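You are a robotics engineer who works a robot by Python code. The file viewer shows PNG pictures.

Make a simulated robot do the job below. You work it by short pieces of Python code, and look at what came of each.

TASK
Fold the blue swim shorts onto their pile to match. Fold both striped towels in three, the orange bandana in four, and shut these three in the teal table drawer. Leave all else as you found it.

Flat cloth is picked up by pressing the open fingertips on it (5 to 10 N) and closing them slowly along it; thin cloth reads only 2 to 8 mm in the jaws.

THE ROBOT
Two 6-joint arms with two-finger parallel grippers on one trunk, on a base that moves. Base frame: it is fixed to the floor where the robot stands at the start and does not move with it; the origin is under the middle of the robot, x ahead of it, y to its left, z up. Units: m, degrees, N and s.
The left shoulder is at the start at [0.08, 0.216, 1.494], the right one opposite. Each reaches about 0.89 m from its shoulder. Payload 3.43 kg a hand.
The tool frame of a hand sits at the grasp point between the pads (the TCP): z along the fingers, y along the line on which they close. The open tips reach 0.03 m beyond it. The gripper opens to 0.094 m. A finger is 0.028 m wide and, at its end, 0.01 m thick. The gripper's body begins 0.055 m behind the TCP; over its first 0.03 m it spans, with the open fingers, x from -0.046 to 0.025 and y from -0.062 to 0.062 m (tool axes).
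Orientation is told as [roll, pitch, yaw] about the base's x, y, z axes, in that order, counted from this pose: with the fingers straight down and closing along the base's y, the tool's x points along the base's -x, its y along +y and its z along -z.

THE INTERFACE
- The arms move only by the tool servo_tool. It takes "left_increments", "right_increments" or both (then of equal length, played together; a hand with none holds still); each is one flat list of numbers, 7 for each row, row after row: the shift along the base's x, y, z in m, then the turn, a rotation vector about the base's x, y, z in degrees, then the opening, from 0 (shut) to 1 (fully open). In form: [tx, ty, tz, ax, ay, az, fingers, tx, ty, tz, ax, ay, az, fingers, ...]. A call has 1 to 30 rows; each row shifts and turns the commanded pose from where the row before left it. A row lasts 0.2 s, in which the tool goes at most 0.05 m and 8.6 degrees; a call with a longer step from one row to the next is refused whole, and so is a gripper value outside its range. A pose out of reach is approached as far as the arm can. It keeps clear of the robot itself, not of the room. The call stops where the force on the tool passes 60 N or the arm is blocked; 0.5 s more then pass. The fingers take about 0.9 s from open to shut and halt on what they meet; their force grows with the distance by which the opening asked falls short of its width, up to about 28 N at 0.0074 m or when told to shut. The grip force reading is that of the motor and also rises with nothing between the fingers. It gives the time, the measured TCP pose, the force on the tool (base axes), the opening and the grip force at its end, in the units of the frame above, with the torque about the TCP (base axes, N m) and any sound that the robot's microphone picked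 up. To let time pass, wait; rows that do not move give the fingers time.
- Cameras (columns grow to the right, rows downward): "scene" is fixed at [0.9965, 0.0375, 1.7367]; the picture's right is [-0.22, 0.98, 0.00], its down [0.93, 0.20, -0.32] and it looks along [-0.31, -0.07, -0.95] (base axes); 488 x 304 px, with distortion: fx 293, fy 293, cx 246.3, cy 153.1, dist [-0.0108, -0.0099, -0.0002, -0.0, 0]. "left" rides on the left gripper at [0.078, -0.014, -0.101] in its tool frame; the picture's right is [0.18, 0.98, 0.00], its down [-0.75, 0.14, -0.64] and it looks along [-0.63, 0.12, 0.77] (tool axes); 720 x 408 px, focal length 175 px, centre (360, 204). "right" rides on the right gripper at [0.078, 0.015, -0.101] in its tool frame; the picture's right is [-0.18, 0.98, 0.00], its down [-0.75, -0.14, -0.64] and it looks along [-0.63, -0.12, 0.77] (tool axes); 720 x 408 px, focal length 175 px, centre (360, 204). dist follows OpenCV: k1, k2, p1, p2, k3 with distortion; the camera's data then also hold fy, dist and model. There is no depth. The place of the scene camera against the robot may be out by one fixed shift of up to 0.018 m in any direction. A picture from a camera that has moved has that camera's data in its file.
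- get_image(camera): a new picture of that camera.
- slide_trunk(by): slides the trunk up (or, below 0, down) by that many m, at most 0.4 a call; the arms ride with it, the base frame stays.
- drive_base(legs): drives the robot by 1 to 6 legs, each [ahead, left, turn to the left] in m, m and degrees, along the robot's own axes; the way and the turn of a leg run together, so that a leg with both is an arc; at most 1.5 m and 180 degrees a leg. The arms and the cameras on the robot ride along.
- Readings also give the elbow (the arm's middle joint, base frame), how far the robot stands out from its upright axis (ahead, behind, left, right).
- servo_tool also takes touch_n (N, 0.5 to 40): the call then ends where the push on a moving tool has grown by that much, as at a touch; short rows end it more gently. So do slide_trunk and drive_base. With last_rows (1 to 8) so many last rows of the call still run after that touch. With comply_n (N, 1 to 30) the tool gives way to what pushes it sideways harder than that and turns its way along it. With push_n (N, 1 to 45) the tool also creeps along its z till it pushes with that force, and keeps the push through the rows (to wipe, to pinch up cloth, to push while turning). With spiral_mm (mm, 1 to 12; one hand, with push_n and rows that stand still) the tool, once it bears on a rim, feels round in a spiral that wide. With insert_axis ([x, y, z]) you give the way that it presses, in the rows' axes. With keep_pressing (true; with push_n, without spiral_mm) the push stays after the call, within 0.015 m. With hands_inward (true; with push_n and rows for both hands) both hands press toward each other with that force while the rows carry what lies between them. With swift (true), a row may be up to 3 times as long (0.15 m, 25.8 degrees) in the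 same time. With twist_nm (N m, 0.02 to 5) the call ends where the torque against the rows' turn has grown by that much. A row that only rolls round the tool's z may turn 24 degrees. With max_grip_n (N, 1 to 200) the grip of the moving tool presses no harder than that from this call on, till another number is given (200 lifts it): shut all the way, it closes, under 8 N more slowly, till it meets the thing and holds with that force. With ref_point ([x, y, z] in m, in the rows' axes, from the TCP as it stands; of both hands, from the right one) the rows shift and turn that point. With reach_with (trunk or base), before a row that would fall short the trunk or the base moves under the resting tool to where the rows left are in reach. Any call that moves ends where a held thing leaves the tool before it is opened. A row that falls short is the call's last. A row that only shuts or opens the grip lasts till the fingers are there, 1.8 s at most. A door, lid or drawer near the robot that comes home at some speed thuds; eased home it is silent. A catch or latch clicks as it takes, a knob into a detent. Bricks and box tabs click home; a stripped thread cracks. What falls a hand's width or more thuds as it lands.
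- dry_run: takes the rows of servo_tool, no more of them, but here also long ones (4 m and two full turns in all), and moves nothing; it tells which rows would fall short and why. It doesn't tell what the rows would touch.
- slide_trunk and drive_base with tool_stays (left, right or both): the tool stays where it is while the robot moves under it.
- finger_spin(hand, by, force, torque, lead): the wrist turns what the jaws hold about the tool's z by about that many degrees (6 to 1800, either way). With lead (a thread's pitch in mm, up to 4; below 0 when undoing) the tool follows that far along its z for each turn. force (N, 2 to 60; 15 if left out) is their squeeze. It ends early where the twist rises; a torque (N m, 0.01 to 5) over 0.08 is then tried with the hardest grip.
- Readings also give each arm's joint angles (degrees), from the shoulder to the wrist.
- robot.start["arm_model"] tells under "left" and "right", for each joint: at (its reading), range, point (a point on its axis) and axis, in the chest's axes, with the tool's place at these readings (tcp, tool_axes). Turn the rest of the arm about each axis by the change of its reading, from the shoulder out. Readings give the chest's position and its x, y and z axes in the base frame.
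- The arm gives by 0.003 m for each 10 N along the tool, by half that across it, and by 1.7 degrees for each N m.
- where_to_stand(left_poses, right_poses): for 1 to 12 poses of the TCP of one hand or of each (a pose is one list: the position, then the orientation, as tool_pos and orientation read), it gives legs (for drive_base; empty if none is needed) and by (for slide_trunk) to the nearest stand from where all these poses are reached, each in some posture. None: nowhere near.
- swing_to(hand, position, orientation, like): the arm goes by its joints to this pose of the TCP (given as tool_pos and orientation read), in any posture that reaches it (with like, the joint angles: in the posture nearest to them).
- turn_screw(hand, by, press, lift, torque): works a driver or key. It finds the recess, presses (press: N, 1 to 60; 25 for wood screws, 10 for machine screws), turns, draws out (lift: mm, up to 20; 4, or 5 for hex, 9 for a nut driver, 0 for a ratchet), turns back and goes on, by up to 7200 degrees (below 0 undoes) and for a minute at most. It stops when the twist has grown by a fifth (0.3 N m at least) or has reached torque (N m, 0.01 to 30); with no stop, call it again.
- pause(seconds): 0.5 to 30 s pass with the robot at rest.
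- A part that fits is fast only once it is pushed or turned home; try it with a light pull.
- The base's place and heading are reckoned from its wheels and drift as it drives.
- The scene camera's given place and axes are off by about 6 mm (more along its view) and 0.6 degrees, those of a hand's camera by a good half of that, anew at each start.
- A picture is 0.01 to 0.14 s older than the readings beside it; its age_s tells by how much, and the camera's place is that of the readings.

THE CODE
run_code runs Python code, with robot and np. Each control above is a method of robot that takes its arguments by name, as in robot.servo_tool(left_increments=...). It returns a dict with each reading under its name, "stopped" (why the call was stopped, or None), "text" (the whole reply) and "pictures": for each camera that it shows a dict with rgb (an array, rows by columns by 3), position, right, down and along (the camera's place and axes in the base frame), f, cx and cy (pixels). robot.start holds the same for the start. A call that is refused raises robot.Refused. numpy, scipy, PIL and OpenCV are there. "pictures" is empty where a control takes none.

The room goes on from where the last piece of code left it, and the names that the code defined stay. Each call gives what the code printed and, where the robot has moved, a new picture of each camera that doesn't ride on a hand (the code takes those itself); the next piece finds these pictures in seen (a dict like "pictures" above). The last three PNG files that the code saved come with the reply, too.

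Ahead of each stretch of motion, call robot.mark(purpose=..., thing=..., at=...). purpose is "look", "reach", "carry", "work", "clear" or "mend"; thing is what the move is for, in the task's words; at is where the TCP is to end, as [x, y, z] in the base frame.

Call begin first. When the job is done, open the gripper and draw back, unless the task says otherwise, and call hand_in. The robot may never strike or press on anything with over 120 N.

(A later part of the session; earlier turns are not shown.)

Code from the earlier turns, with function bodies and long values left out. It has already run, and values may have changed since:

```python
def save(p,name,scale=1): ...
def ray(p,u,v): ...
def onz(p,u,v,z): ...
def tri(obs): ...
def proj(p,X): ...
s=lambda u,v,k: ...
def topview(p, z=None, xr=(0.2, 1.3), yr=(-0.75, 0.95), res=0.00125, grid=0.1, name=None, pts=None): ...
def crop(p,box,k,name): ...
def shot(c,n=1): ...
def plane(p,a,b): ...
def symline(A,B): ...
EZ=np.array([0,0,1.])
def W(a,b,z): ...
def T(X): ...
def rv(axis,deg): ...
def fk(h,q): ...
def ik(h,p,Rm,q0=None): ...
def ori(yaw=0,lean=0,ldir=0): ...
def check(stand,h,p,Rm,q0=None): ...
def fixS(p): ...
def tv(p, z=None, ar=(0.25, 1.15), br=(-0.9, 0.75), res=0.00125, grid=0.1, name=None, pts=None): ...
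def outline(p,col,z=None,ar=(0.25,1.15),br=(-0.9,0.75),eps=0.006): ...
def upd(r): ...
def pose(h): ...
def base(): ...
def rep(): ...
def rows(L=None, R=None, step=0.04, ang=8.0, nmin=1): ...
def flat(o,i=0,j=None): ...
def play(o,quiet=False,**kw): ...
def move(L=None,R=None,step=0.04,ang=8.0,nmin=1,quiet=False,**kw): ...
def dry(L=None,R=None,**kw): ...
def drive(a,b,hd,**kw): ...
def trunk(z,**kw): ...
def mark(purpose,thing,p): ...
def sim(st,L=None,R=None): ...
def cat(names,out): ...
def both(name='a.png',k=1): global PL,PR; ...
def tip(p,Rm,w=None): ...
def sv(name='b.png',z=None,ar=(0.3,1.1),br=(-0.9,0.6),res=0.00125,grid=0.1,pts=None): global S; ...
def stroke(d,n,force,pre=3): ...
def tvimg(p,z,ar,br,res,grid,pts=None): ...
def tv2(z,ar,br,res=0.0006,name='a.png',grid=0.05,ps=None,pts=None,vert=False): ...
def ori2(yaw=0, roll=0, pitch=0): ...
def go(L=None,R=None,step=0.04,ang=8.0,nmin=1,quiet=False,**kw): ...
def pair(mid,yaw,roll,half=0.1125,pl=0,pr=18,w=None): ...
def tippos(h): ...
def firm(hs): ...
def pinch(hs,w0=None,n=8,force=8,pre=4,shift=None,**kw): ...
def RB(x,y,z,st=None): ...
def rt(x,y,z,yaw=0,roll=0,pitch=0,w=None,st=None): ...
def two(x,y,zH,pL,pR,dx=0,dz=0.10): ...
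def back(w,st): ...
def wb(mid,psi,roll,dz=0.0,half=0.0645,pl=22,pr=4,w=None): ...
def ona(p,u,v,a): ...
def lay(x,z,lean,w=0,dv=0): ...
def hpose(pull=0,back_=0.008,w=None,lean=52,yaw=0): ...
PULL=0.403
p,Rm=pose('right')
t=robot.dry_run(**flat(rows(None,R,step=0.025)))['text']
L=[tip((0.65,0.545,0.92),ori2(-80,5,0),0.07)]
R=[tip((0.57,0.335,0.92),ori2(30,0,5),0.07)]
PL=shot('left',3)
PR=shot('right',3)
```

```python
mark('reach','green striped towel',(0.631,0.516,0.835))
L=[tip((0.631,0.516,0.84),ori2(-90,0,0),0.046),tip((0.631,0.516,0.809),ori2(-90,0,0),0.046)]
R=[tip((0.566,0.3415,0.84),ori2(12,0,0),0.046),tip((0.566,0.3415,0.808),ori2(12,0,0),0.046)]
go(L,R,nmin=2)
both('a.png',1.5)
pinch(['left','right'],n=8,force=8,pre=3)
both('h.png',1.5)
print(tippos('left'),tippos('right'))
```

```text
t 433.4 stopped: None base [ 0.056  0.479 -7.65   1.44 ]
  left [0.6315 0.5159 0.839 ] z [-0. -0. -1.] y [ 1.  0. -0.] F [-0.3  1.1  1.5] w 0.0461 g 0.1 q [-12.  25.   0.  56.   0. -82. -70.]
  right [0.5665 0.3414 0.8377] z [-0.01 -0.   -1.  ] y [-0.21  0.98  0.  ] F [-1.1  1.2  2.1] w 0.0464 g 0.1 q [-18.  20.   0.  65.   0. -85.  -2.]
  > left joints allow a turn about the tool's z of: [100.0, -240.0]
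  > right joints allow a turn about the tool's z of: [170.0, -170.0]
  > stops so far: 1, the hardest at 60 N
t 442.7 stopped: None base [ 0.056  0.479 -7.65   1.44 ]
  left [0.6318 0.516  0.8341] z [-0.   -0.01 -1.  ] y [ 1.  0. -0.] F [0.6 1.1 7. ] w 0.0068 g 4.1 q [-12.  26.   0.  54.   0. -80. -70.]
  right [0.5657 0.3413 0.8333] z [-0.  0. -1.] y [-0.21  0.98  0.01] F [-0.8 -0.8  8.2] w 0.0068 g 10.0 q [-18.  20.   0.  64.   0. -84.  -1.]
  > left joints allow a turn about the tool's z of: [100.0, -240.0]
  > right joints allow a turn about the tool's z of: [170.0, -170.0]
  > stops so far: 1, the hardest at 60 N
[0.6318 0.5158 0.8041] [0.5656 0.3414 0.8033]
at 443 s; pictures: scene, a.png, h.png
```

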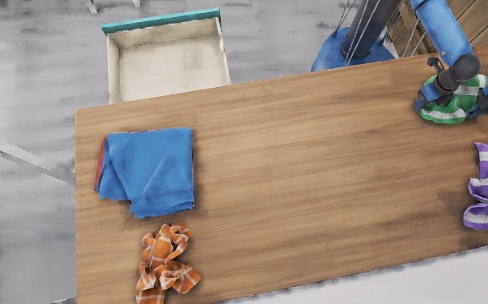

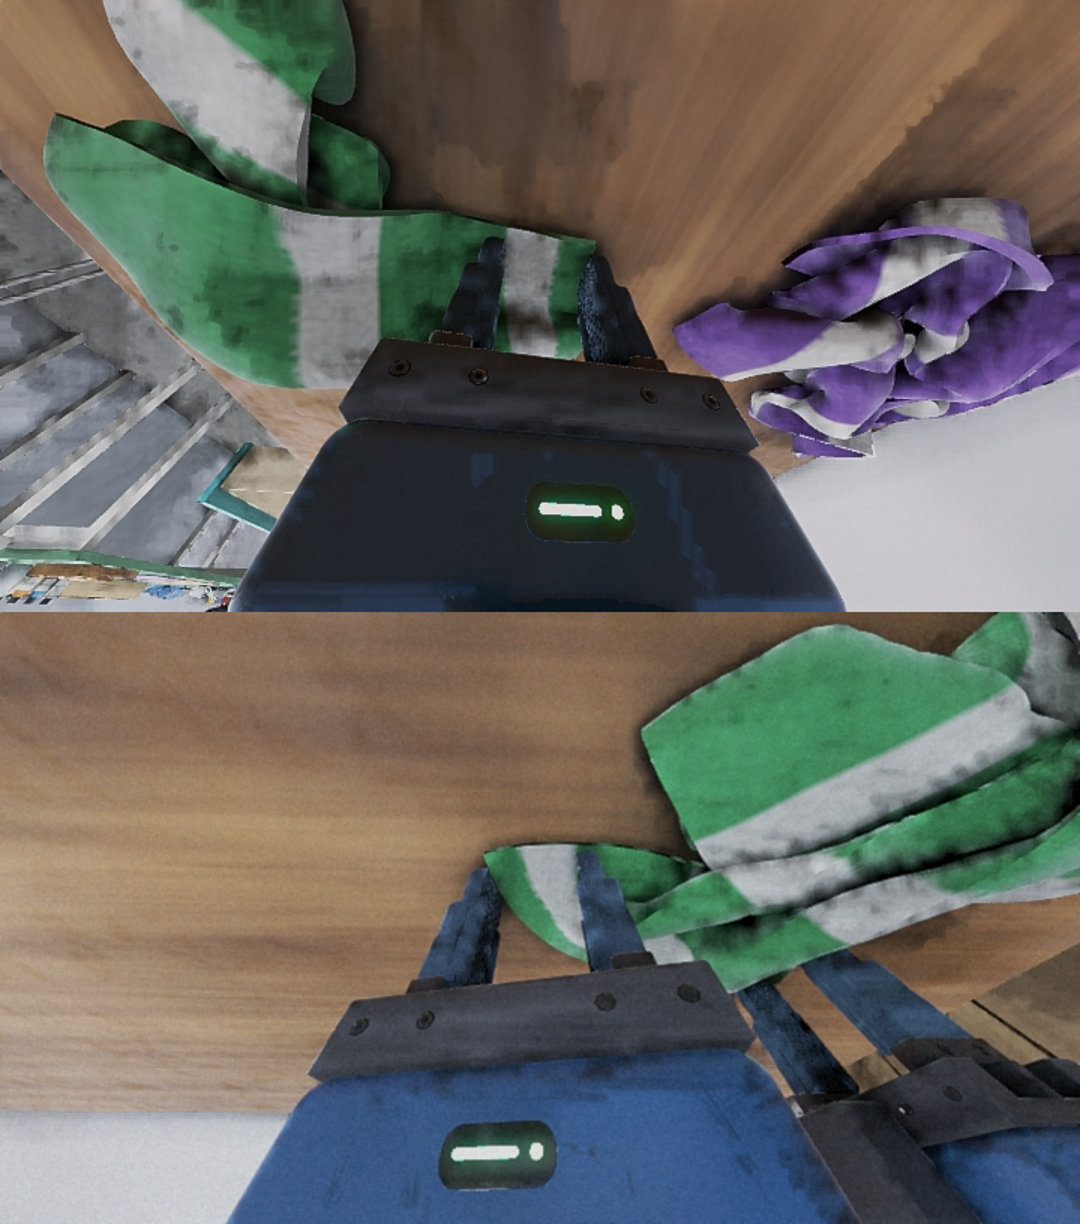

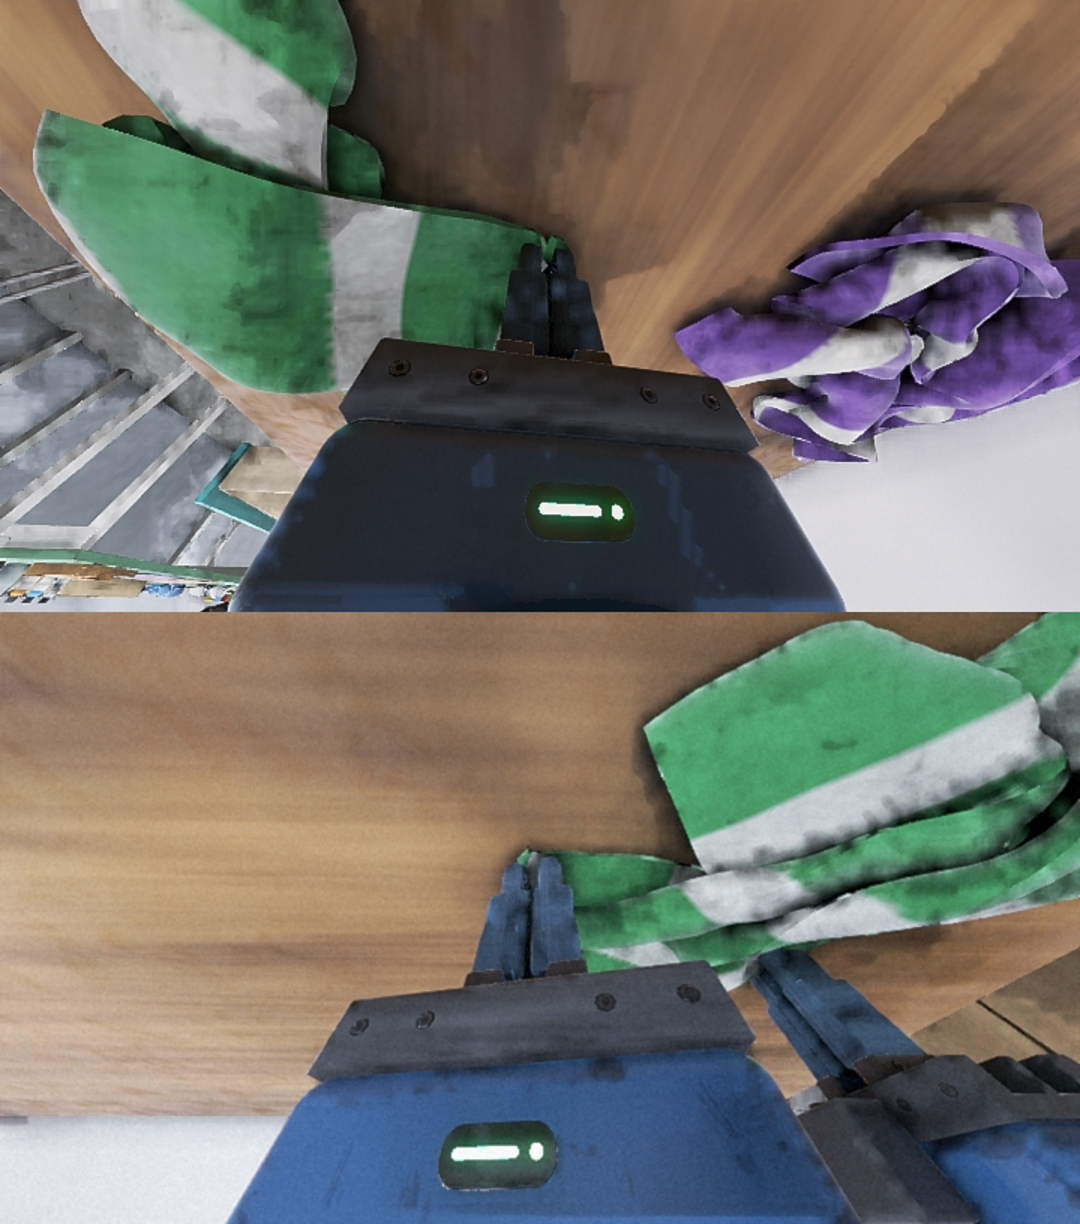

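```python
mark('work','green striped towel',(0.64,0.53,1.35))
def two(a,b,z,lean,half,hd=0,w=0,splay=0):
    v_=rv(EZ,hd)@np.array([0,1,0.]); c=np.array([a,b,z],float)
    return (tip(c+half*v_,ori2(hd-90,lean,splay),w),tip(c-half*v_,ori2(hd+90,-lean,splay),w))
def go2(wp,**kw): return go([w[0] for w in wp],[w[1] for w in wp],**kw)
def sim2(wp,st=None): sim(base() if st is None else st,[w[0] for w in wp],[w[1] for w in wp])
wp=[(tip((0.625,0.52,0.84),ori2(-92,0,0),0),tip((0.57,0.335,0.84),ori2(24,0,0),0)),two(0.595,0.44,0.98,16,0.115,-8),two(0.61,0.43,1.16,40,0.12,-8),two(0.655,0.41,1.33,60,0.12,-8)]
sim2(wp)
go2(wp,step=0.03)
both('h.png',1.5)
```

```text
left [0.625 0.52  0.87 ] [-12.  22.   0.  66.   0. -89. -73.] err 0.0 elbow [0.33 0.63 1.12]
left [0.603 0.555 1.009] [ -10.   11.    0.  107.   -3. -102.  -82.] err 0.0 elbow [0.26 0.65 1.09]
left [0.608 0.552 1.183] [ -12.   14.    0.  132.   -8. -106.  -83.] err 0.0 elbow [0.28 0.64 1.1 ]
left [0.646 0.532 1.345] [ -15.   31.    0.  135.  -13. -106.  -86.] err 0.0 elbow [0.37 0.6  1.15]
right [0.57  0.335 0.87 ] [-17.  19.   0.  72.   0. -90. -14.] err 0.0 elbow [0.26 0.28 1.11]
right [0.571 0.327 1.009] [ -19.   13.    0.  104.   -5. -102.  -73.] err 0.0 elbow [0.22 0.28 1.09]
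right [0.574 0.314 1.183] [ -21.   16.    0.  129.  -14. -106.  -78.] err 0.0 elbow [0.24 0.28 1.1 ]
right [0.613 0.295 1.345] [ -19.   31.    0.  134.  -17. -106.  -85.] err 0.0 elbow [0.32 0.3  1.15]
t 447.5 stopped: None base [ 0.056  0.479 -7.65   1.44 ]
  left [0.6454 0.5324 1.3425] z [ 0.86 -0.12 -0.5 ] y [ 0.49 -0.08  0.87] F [2.8 0.5 2. ] w 0.004 g 28.1 q [ -15.   30.    0.  135.  -13. -106.  -87.]
  right [0.6129 0.2947 1.3431] z [ 0.86 -0.12 -0.5 ] y [-0.49  0.06 -0.87] F [1.  2.1 0.3] w 0.0047 g 27.9 q [ -19.   31.    0.  134.  -17. -106.  -85.]
  > left joints allow a turn about the tool's z of: [80.0, -250.0]
  > right joints allow a turn about the tool's z of: [250.0, -80.0]
  > stops so far: 1, the hardest at 60 N
at 448 s; pictures: scene, h.png
```

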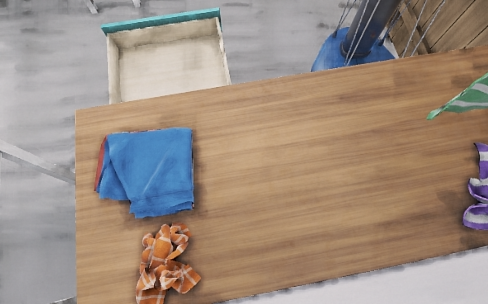

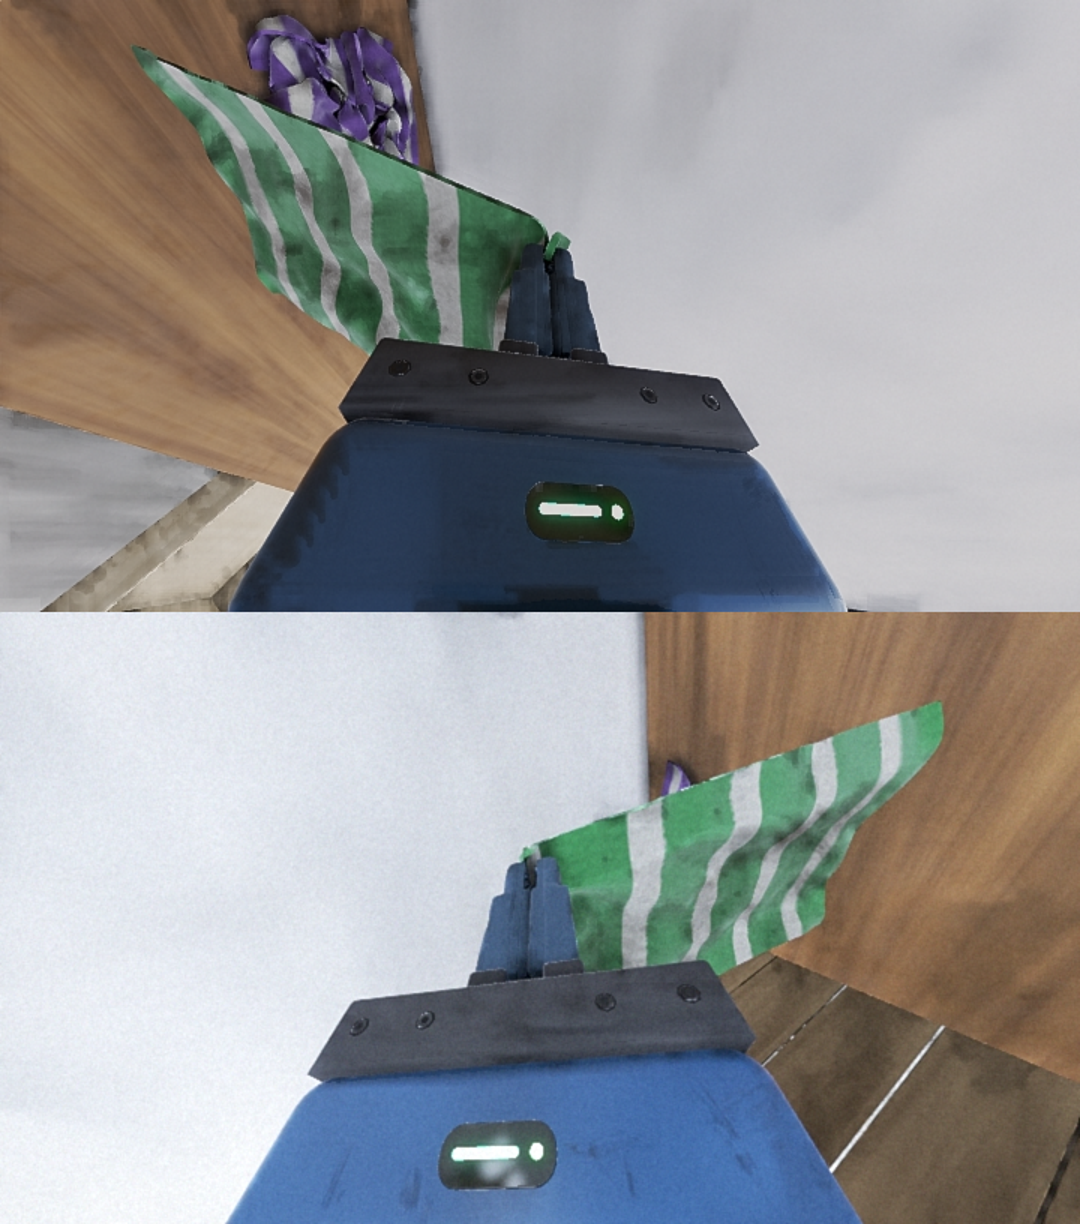

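```python
S=fixS(shot('scene',3))
for n,o in [('RB',[(PR,627,60),(PL,172,184)]),('LB',[(PL,89,30),(PR,549,206)]),('RB s',[(PR,627,60),(S,427,118)])]:
    X,e=tri(o);print(n,T(X).round(3),e)
print(tippos('left'),tippos('right'))
crop(PR,(330,40,650,260),4,'a.png');crop(PL,(70,10,400,250),4,'b.png')
```

```text
RB [0.623 0.294 0.843] [0.0004, 0.0004]
LB [0.651 0.57  0.874] [0.0139, 0.0139]
RB s [0.635 0.305 0.862] [0.02, 0.02]
[0.6712 0.5289 1.3275] [0.6387 0.2912 1.3282]
at 451 s; pictures: a.png, b.png
```

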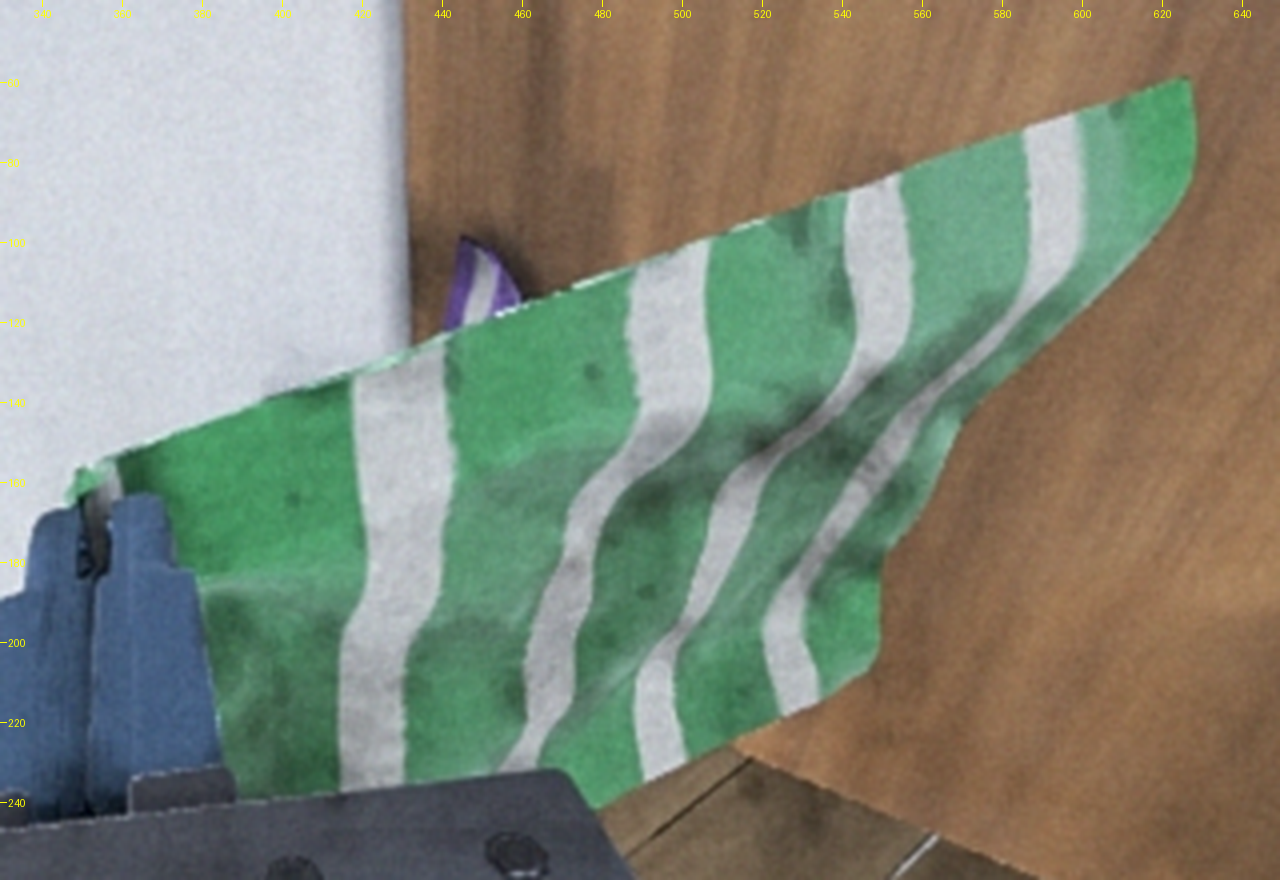

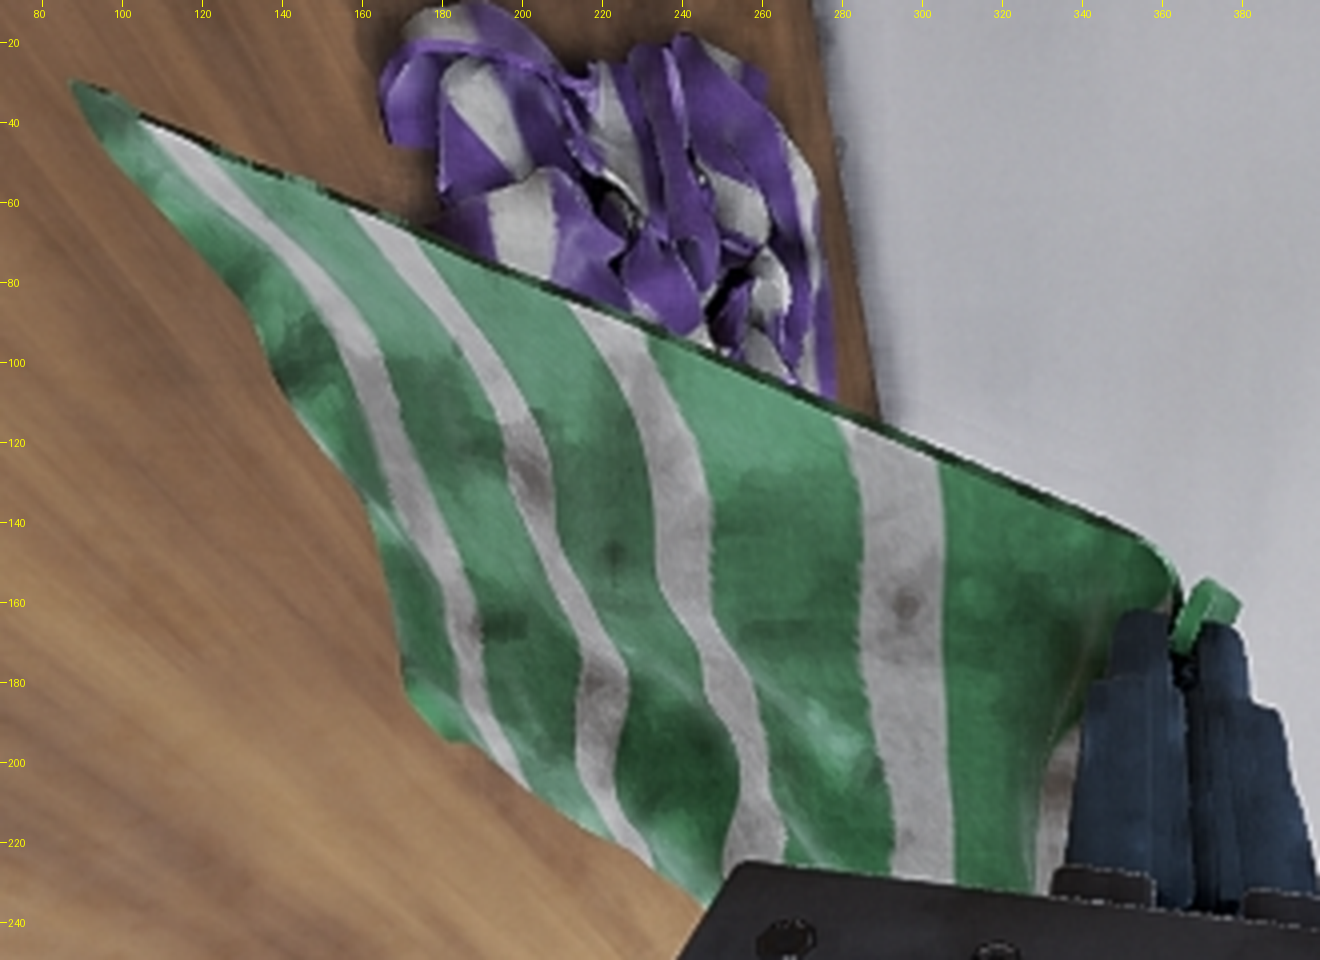

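```python
drive(0.10,0.045,0)
wp=[two(0.72,0.03,1.33,60,0.128,0)]
go2(wp,step=0.03)
both('h.png',1.5)
S=fixS(shot('scene',3)); crop(S,(280,60,488,260),5,'c.png')
for h in('left','right'): print(tippos(h),proj(S,W(*tippos(h))))
```

```text
t 456.2 stopped: None base [0.1   0.055 0.65  1.44 ]
  left [0.6747 0.1944 1.3414] z [ 0.87  0.   -0.5 ] y [ 0.5  -0.01  0.87] F [4.1 0.5 2.2] w 0.004 g 28.1 q [ -15.   30.    0.  135.  -13. -106.  -87.]
  right [ 0.6757 -0.0457  1.342 ] z [ 0.87  0.   -0.5 ] y [-0.5  -0.01 -0.87] F [0.7 2.7 1.4] w 0.0047 g 27.6 q [ -19.   31.    0.  134.  -17. -105.  -85.]
  > stops so far: 1, the hardest at 60 N
t 457.4 stopped: None base [0.1   0.055 0.65  1.44 ]
  left [0.6949 0.1492 1.3453] z [ 0.86 -0.01 -0.5 ] y [ 0.5  -0.01  0.86] F [ 4.2 -8.1  1.9] w 0.004 g 28.2 q [ -20.   33.    0.  130.  -16. -104.  -85.]
  right [ 0.695  -0.0996  1.3431] z [ 0.86  0.02 -0.5 ] y [-0.5   0.   -0.86] F [ 0.8 11.6  2.8] w 0.0047 g 28.1 q [ -10.   32.    0.  133.   -8. -105.  -87.]
  > left joints allow a turn about the tool's z of: [80.0, -250.0]
  > right joints allow a turn about the tool's z of: [260.0, -80.0]
  > stops so far: 1, the hardest at 60 N
[0.7209 0.1489 1.3302] [507.2507  54.2118]
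[ 0.7208 -0.0991  1.328 ] [366.9675  76.6516]
at 459 s; pictures: scene, h.png, c.png
```

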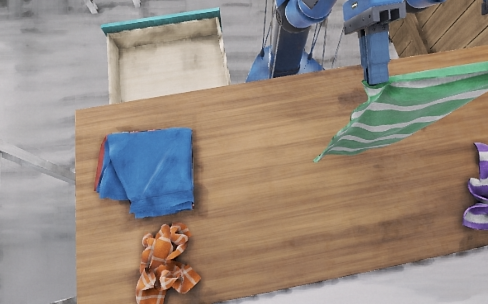

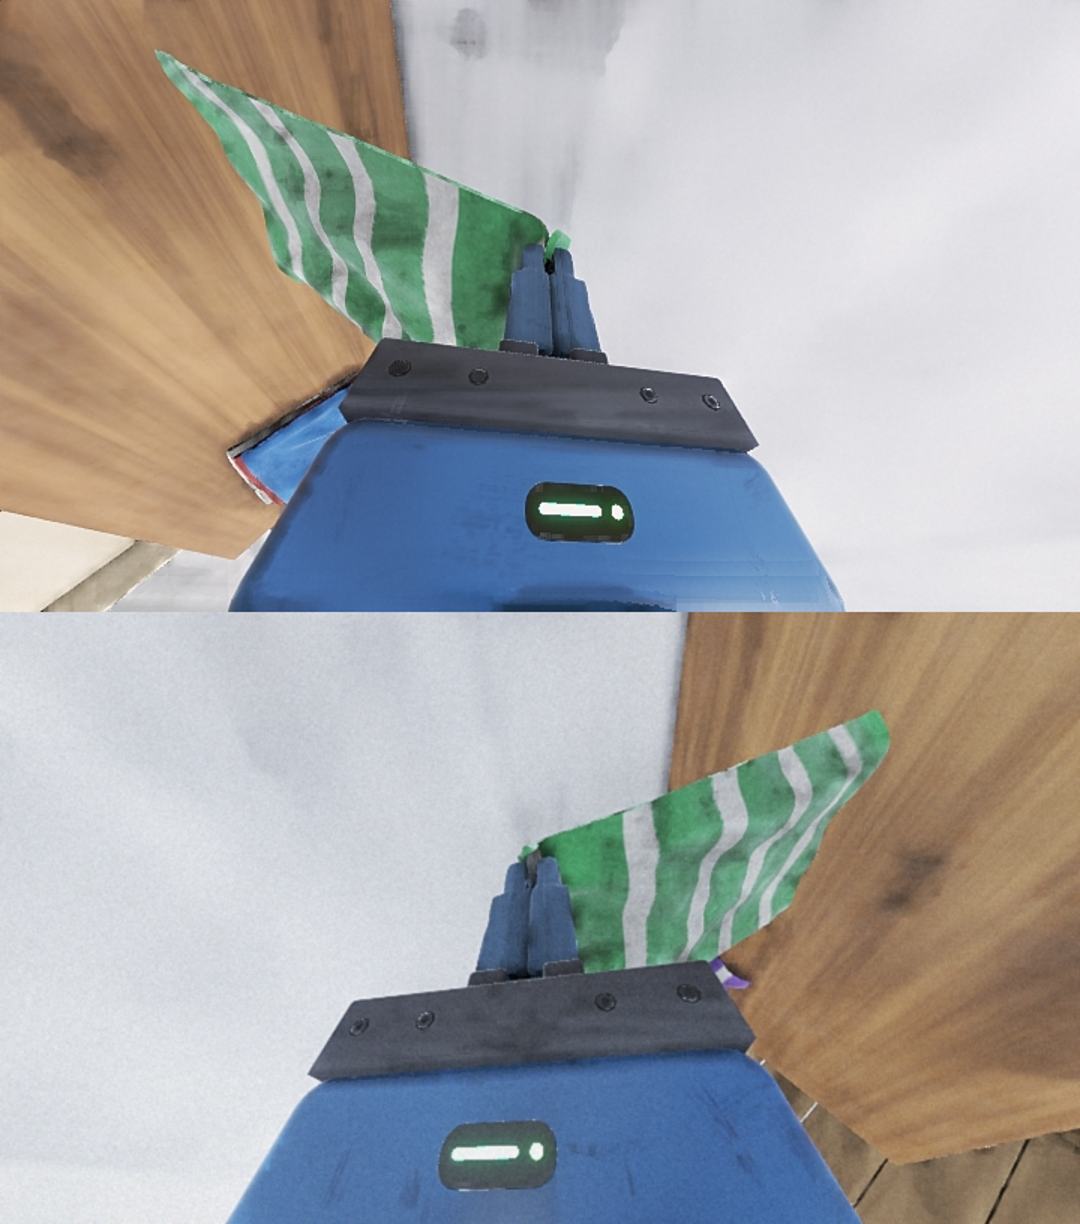

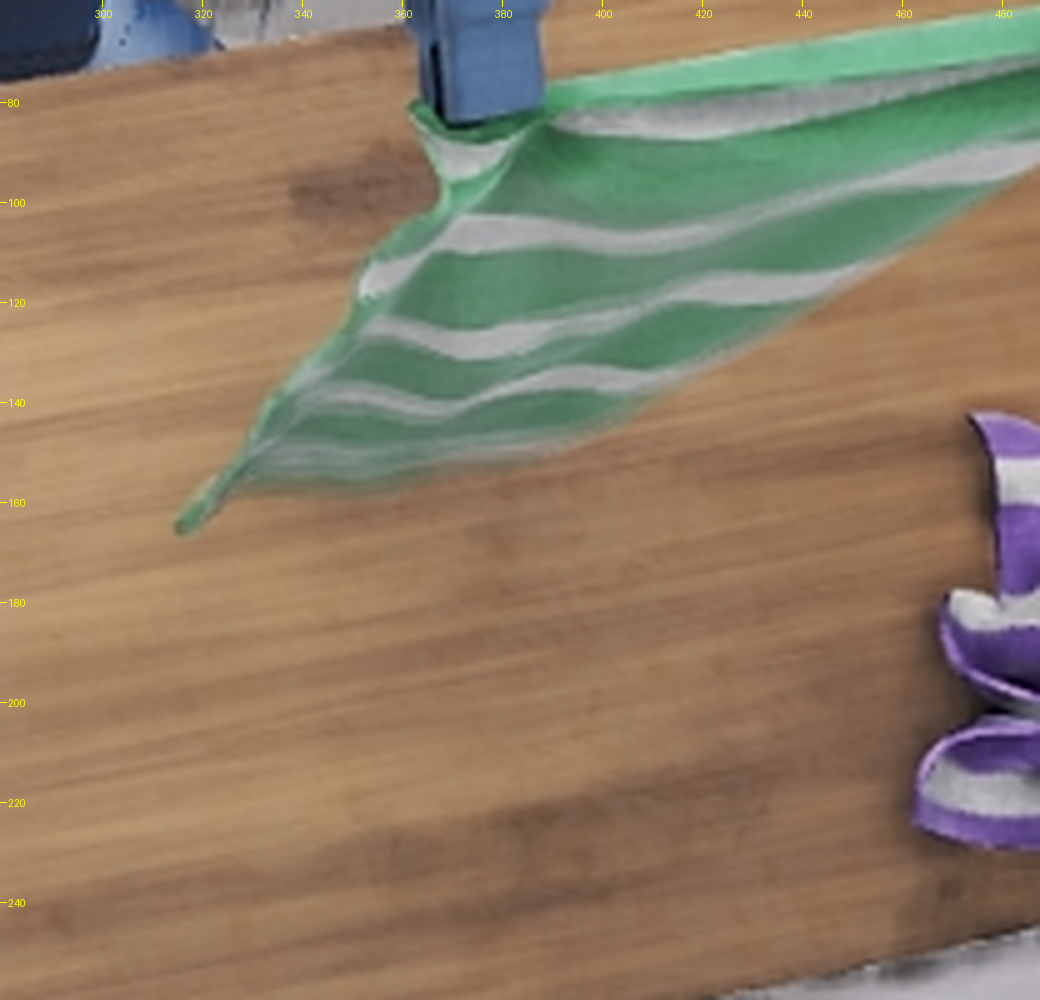

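```python
H_=0.115
wp=[two(0.755,0.025,1.30,58,H_),two(0.745,0.025,1.282,57,H_),two(0.665,0.025,1.258,52,H_),two(0.515,0.025,1.125,32,H_)]
sim2(wp)
go2(wp,step=0.022)
both('h.png',1.5)
sv('s.png',0.803,(0.4,0.9),(-0.25,0.3),0.0006,0.05)
tv2(0.803,(0.45,0.8),(-0.17,0.22),0.0006,'a.png')
for h in('left','right'): print(tippos(h))
```

```text
left [0.73  0.14  1.316] [-20.  33.   0. 121. -16. -97. -82.] err 0.0 elbow [0.39 0.2  1.16]
left [0.72  0.14  1.298] [-20.  30.   0. 122. -16. -97. -81.] err 0.0 elbow [0.38 0.2  1.15]
left [0.641 0.14  1.276] [ -24.   23.    0.  135.  -19. -108.  -81.] err 0.0 elbow [0.34 0.2  1.12]
left [0.499 0.14  1.15 ] [ -32.   -0.    0.  146.  -18. -115.  -71.] err 0.0057 elbow [0.21 0.25 1.08]
right [ 0.73  -0.09   1.316] [-10.  31.   0. 125.  -9. -99. -86.] err 0.0 elbow [ 0.4  -0.12  1.15]
right [ 0.72  -0.09   1.298] [-10.  28.   0. 127.  -9. -98. -85.] err 0.0 elbow [ 0.38 -0.12  1.14]
right [ 0.641 -0.09   1.276] [ -13.   21.    0.  139.  -11. -109.  -85.] err 0.0 elbow [ 0.34 -0.12  1.12]
right [ 0.499 -0.09   1.15 ] [ -19.   -2.    0.  147.  -12. -115.  -78.] err 0.0173 elbow [ 0.2  -0.15  1.08]
Traceback (most recent call last):
  File "code112", line 4, in <module>
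    go2(wp,step=0.022)
    ~~~^^^^^^^^^^^^^^^
  File "code109", line 5, in go2
    def go2(wp,**kw): return go([w[0] for w in wp],[w[1] for w in wp],**kw)
                             ~~^^^^^^^^^^^^^^^^^^^^^^^^^^^^^^^^^^^^^^^^^^^^
  File "code34", line 10, in go
    if 'every row is in reach' not in t: raise RuntimeError('not moved: '+t)
                                         ^^^^^^^^^^^^^^^^^^^^^^^^^^^^^^^^^^^
RuntimeError: not moved: left hand would fall short: row 15 (row 15: joint 5 at its end (1 is at the shoulder); short by 0.01 m and 2.0 degrees; the last pose is in reach with the trunk moved by 0.05 m; with reach_with the robot looks for a place from which the rows are in reach)
right hand would fall short: row 14, 15, 16, 17 (row 14: joint 3, 5 at its end (1 is at the shoulder); short by 0.022 m and 2.0 degrees; the last pose is in reach with the trunk moved by 0.05 m; with reach_with the robot looks for a place from which the rows are in reach)
at 461 s; pictures: scene
```

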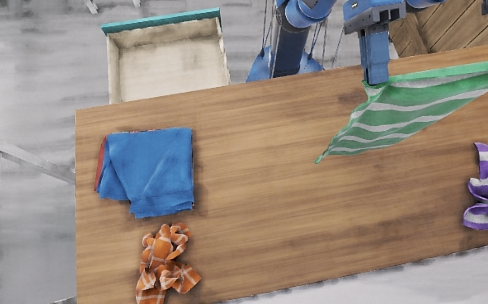

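```python
wp=[two(0.80,0.025,1.305,56,H_),two(0.795,0.025,1.282,55,H_),two(0.715,0.025,1.258,52,H_),two(0.565,0.025,1.125,38,H_)]
sim2(wp)
go2(wp,step=0.022)
both('h.png',1.5)
sv('s.png',0.803,(0.4,0.9),(-0.25,0.3),0.0006,0.05)
tv2(0.803,(0.5,0.85),(-0.17,0.22),0.0006,'a.png')
for h in('left','right'): print(tippos(h))
```

```text
left [0.775 0.14  1.322] [-18.  39.   0. 111. -14. -95. -81.] err 0.0 elbow [0.42 0.2  1.18]
left [0.77  0.14  1.299] [-18.  36.   0. 111. -14. -94. -81.] err 0.0 elbow [0.41 0.2  1.17]
left [0.691 0.14  1.276] [ -21.   28.    0.  126.  -16. -103.  -81.] err 0.0 elbow [0.36 0.2  1.14]
left [0.547 0.14  1.149] [ -29.    3.    0.  140.  -18. -107.  -72.] err 0.0 elbow [0.23 0.25 1.08]
right [ 0.775 -0.09   1.322] [ -9.  37.   0. 115.  -8. -96. -86.] err 0.0 elbow [ 0.43 -0.12  1.17]
right [ 0.77  -0.09   1.299] [ -9.  34.   0. 116.  -8. -95. -85.] err 0.0 elbow [ 0.41 -0.12  1.16]
right [ 0.691 -0.09   1.276] [ -11.   25.    0.  130.   -9. -104.  -85.] err 0.0 elbow [ 0.37 -0.12  1.13]
right [ 0.547 -0.09   1.149] [ -16.   -1.    0.  145.  -10. -106.  -80.] err 0.0 elbow [ 0.21 -0.15  1.08]
t 465.5 stopped: None base [0.1   0.055 0.65  1.44 ]
  left [0.5468 0.1455 1.1486] z [ 0.62  0.01 -0.78] y [0.78 0.01 0.62] F [2.8 1.8 1.2] w 0.004 g 27.9 q [ -28.    2.    0.  140.  -18. -107.  -72.]
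  right [ 0.5465 -0.0909  1.1507] z [ 0.62 -0.02 -0.78] y [-0.78 -0.   -0.62] F [0.6 0.8 2.6] w 0.0047 g 28.6 q [ -16.   -1.    0.  145.  -12. -106.  -80.]
  > left joints allow a turn about the tool's z of: [100.0, -240.0]
  > right joints allow a turn about the tool's z of: [250.0, -90.0]
  > stops so far: 1, the hardest at 60 N
[0.5654 0.1457 1.1251]
[ 0.5651 -0.0914  1.1272]
at 467 s; pictures: scene, h.png, s.png, a.png
```

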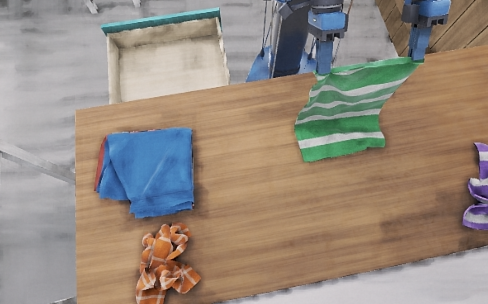

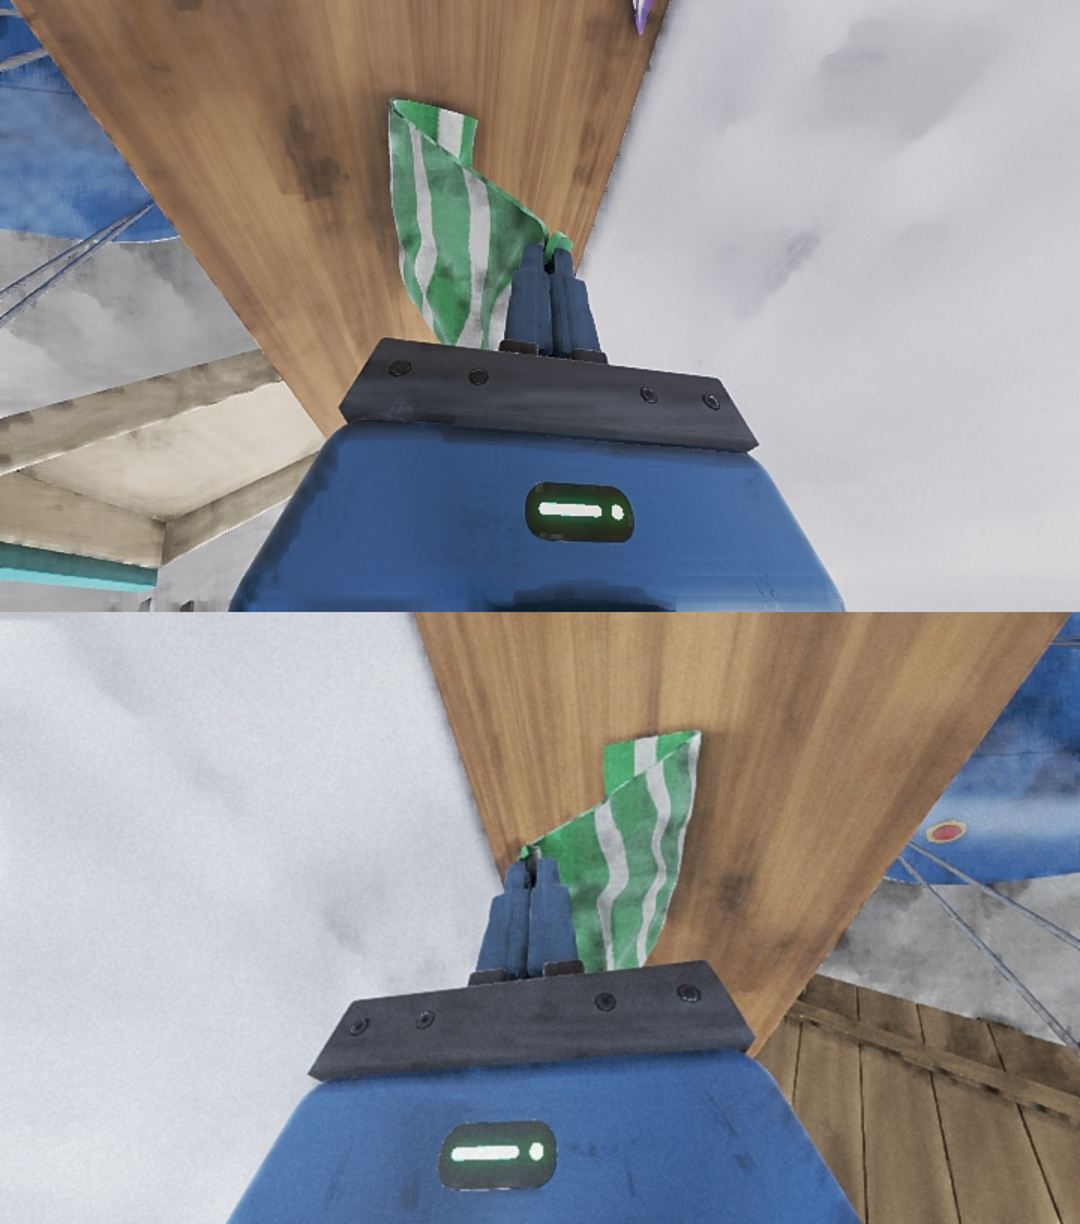

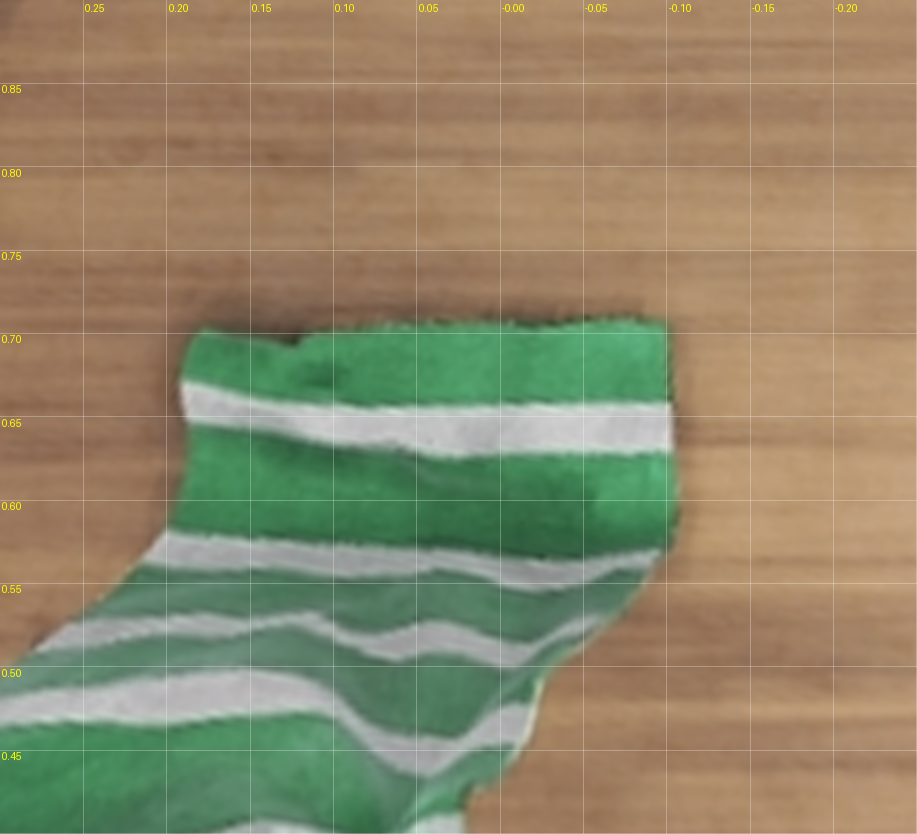

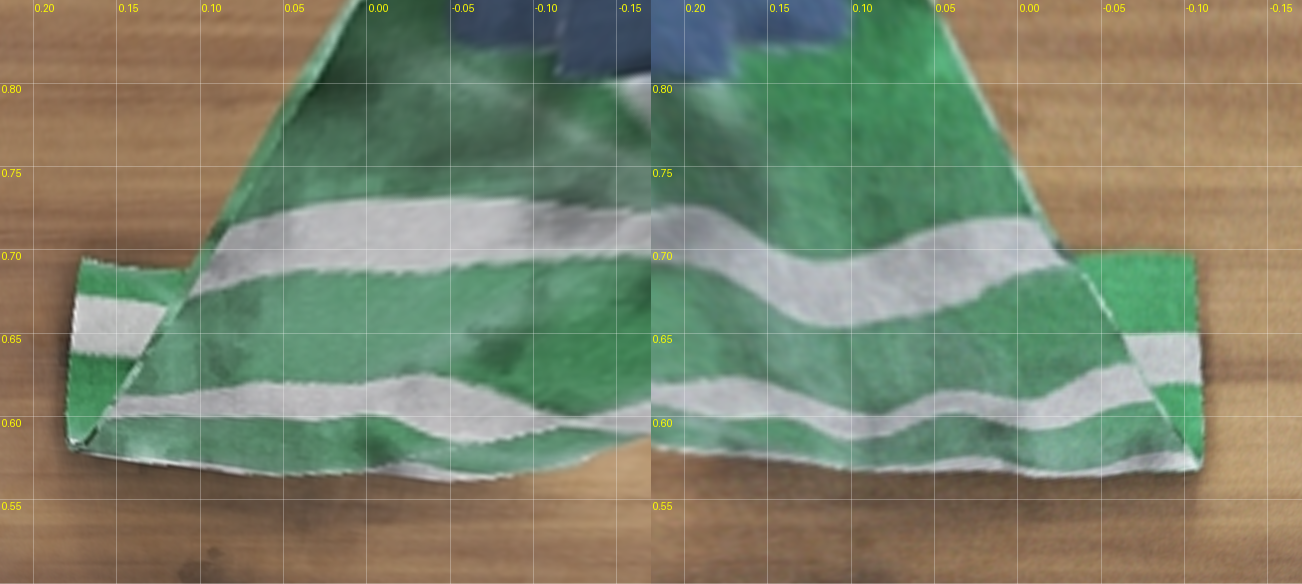

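```python
mark('mend','green striped towel',(0.55,0.145,1.115))
H_=0.1185
wp=[two(0.68,0.027,1.255,50,H_),two(0.72,0.027,1.285,54,H_),two(0.81,0.027,1.275,55,H_),two(0.805,0.027,1.25,54,H_),two(0.755,0.027,1.238,52,H_),two(0.70,0.027,1.21,48,H_),two(0.565,0.027,1.092,34,H_)]
go2(wp,step=0.025)
both('h.png',1.5)
sv('s.png',0.803,(0.4,0.9),(-0.25,0.3),0.0006,0.05)
tv2(0.803,(0.5,0.85),(-0.17,0.22),0.0006,'a.png')
for h in('left','right'): print(tippos(h))
```

```text
t 473.7 stopped: None base [0.1   0.055 0.65  1.44 ]
  left [0.547  0.146  1.1175] z [ 0.56 -0.   -0.83] y [ 0.83 -0.    0.56] F [1.4 0.8 1.2] w 0.004 g 28.2 q [ -27.    1.    0.  137.  -15. -106.  -72.]
  right [ 0.5473 -0.0916  1.1171] z [ 0.56  0.   -0.83] y [-0.83  0.01 -0.56] F [ 1.7 -0.2  2.9] w 0.0047 g 27.3 q [ -15.   -2.    0.  140.   -8. -105.  -79.]
  > left joints allow a turn about the tool's z of: [100.0, -240.0]
  > right joints allow a turn about the tool's z of: [250.0, -90.0]
  > stops so far: 1, the hardest at 60 N
[0.5638 0.146  1.0927]
[ 0.564  -0.0915  1.0922]
at 475 s; pictures: scene, h.png, s.png, a.png
```

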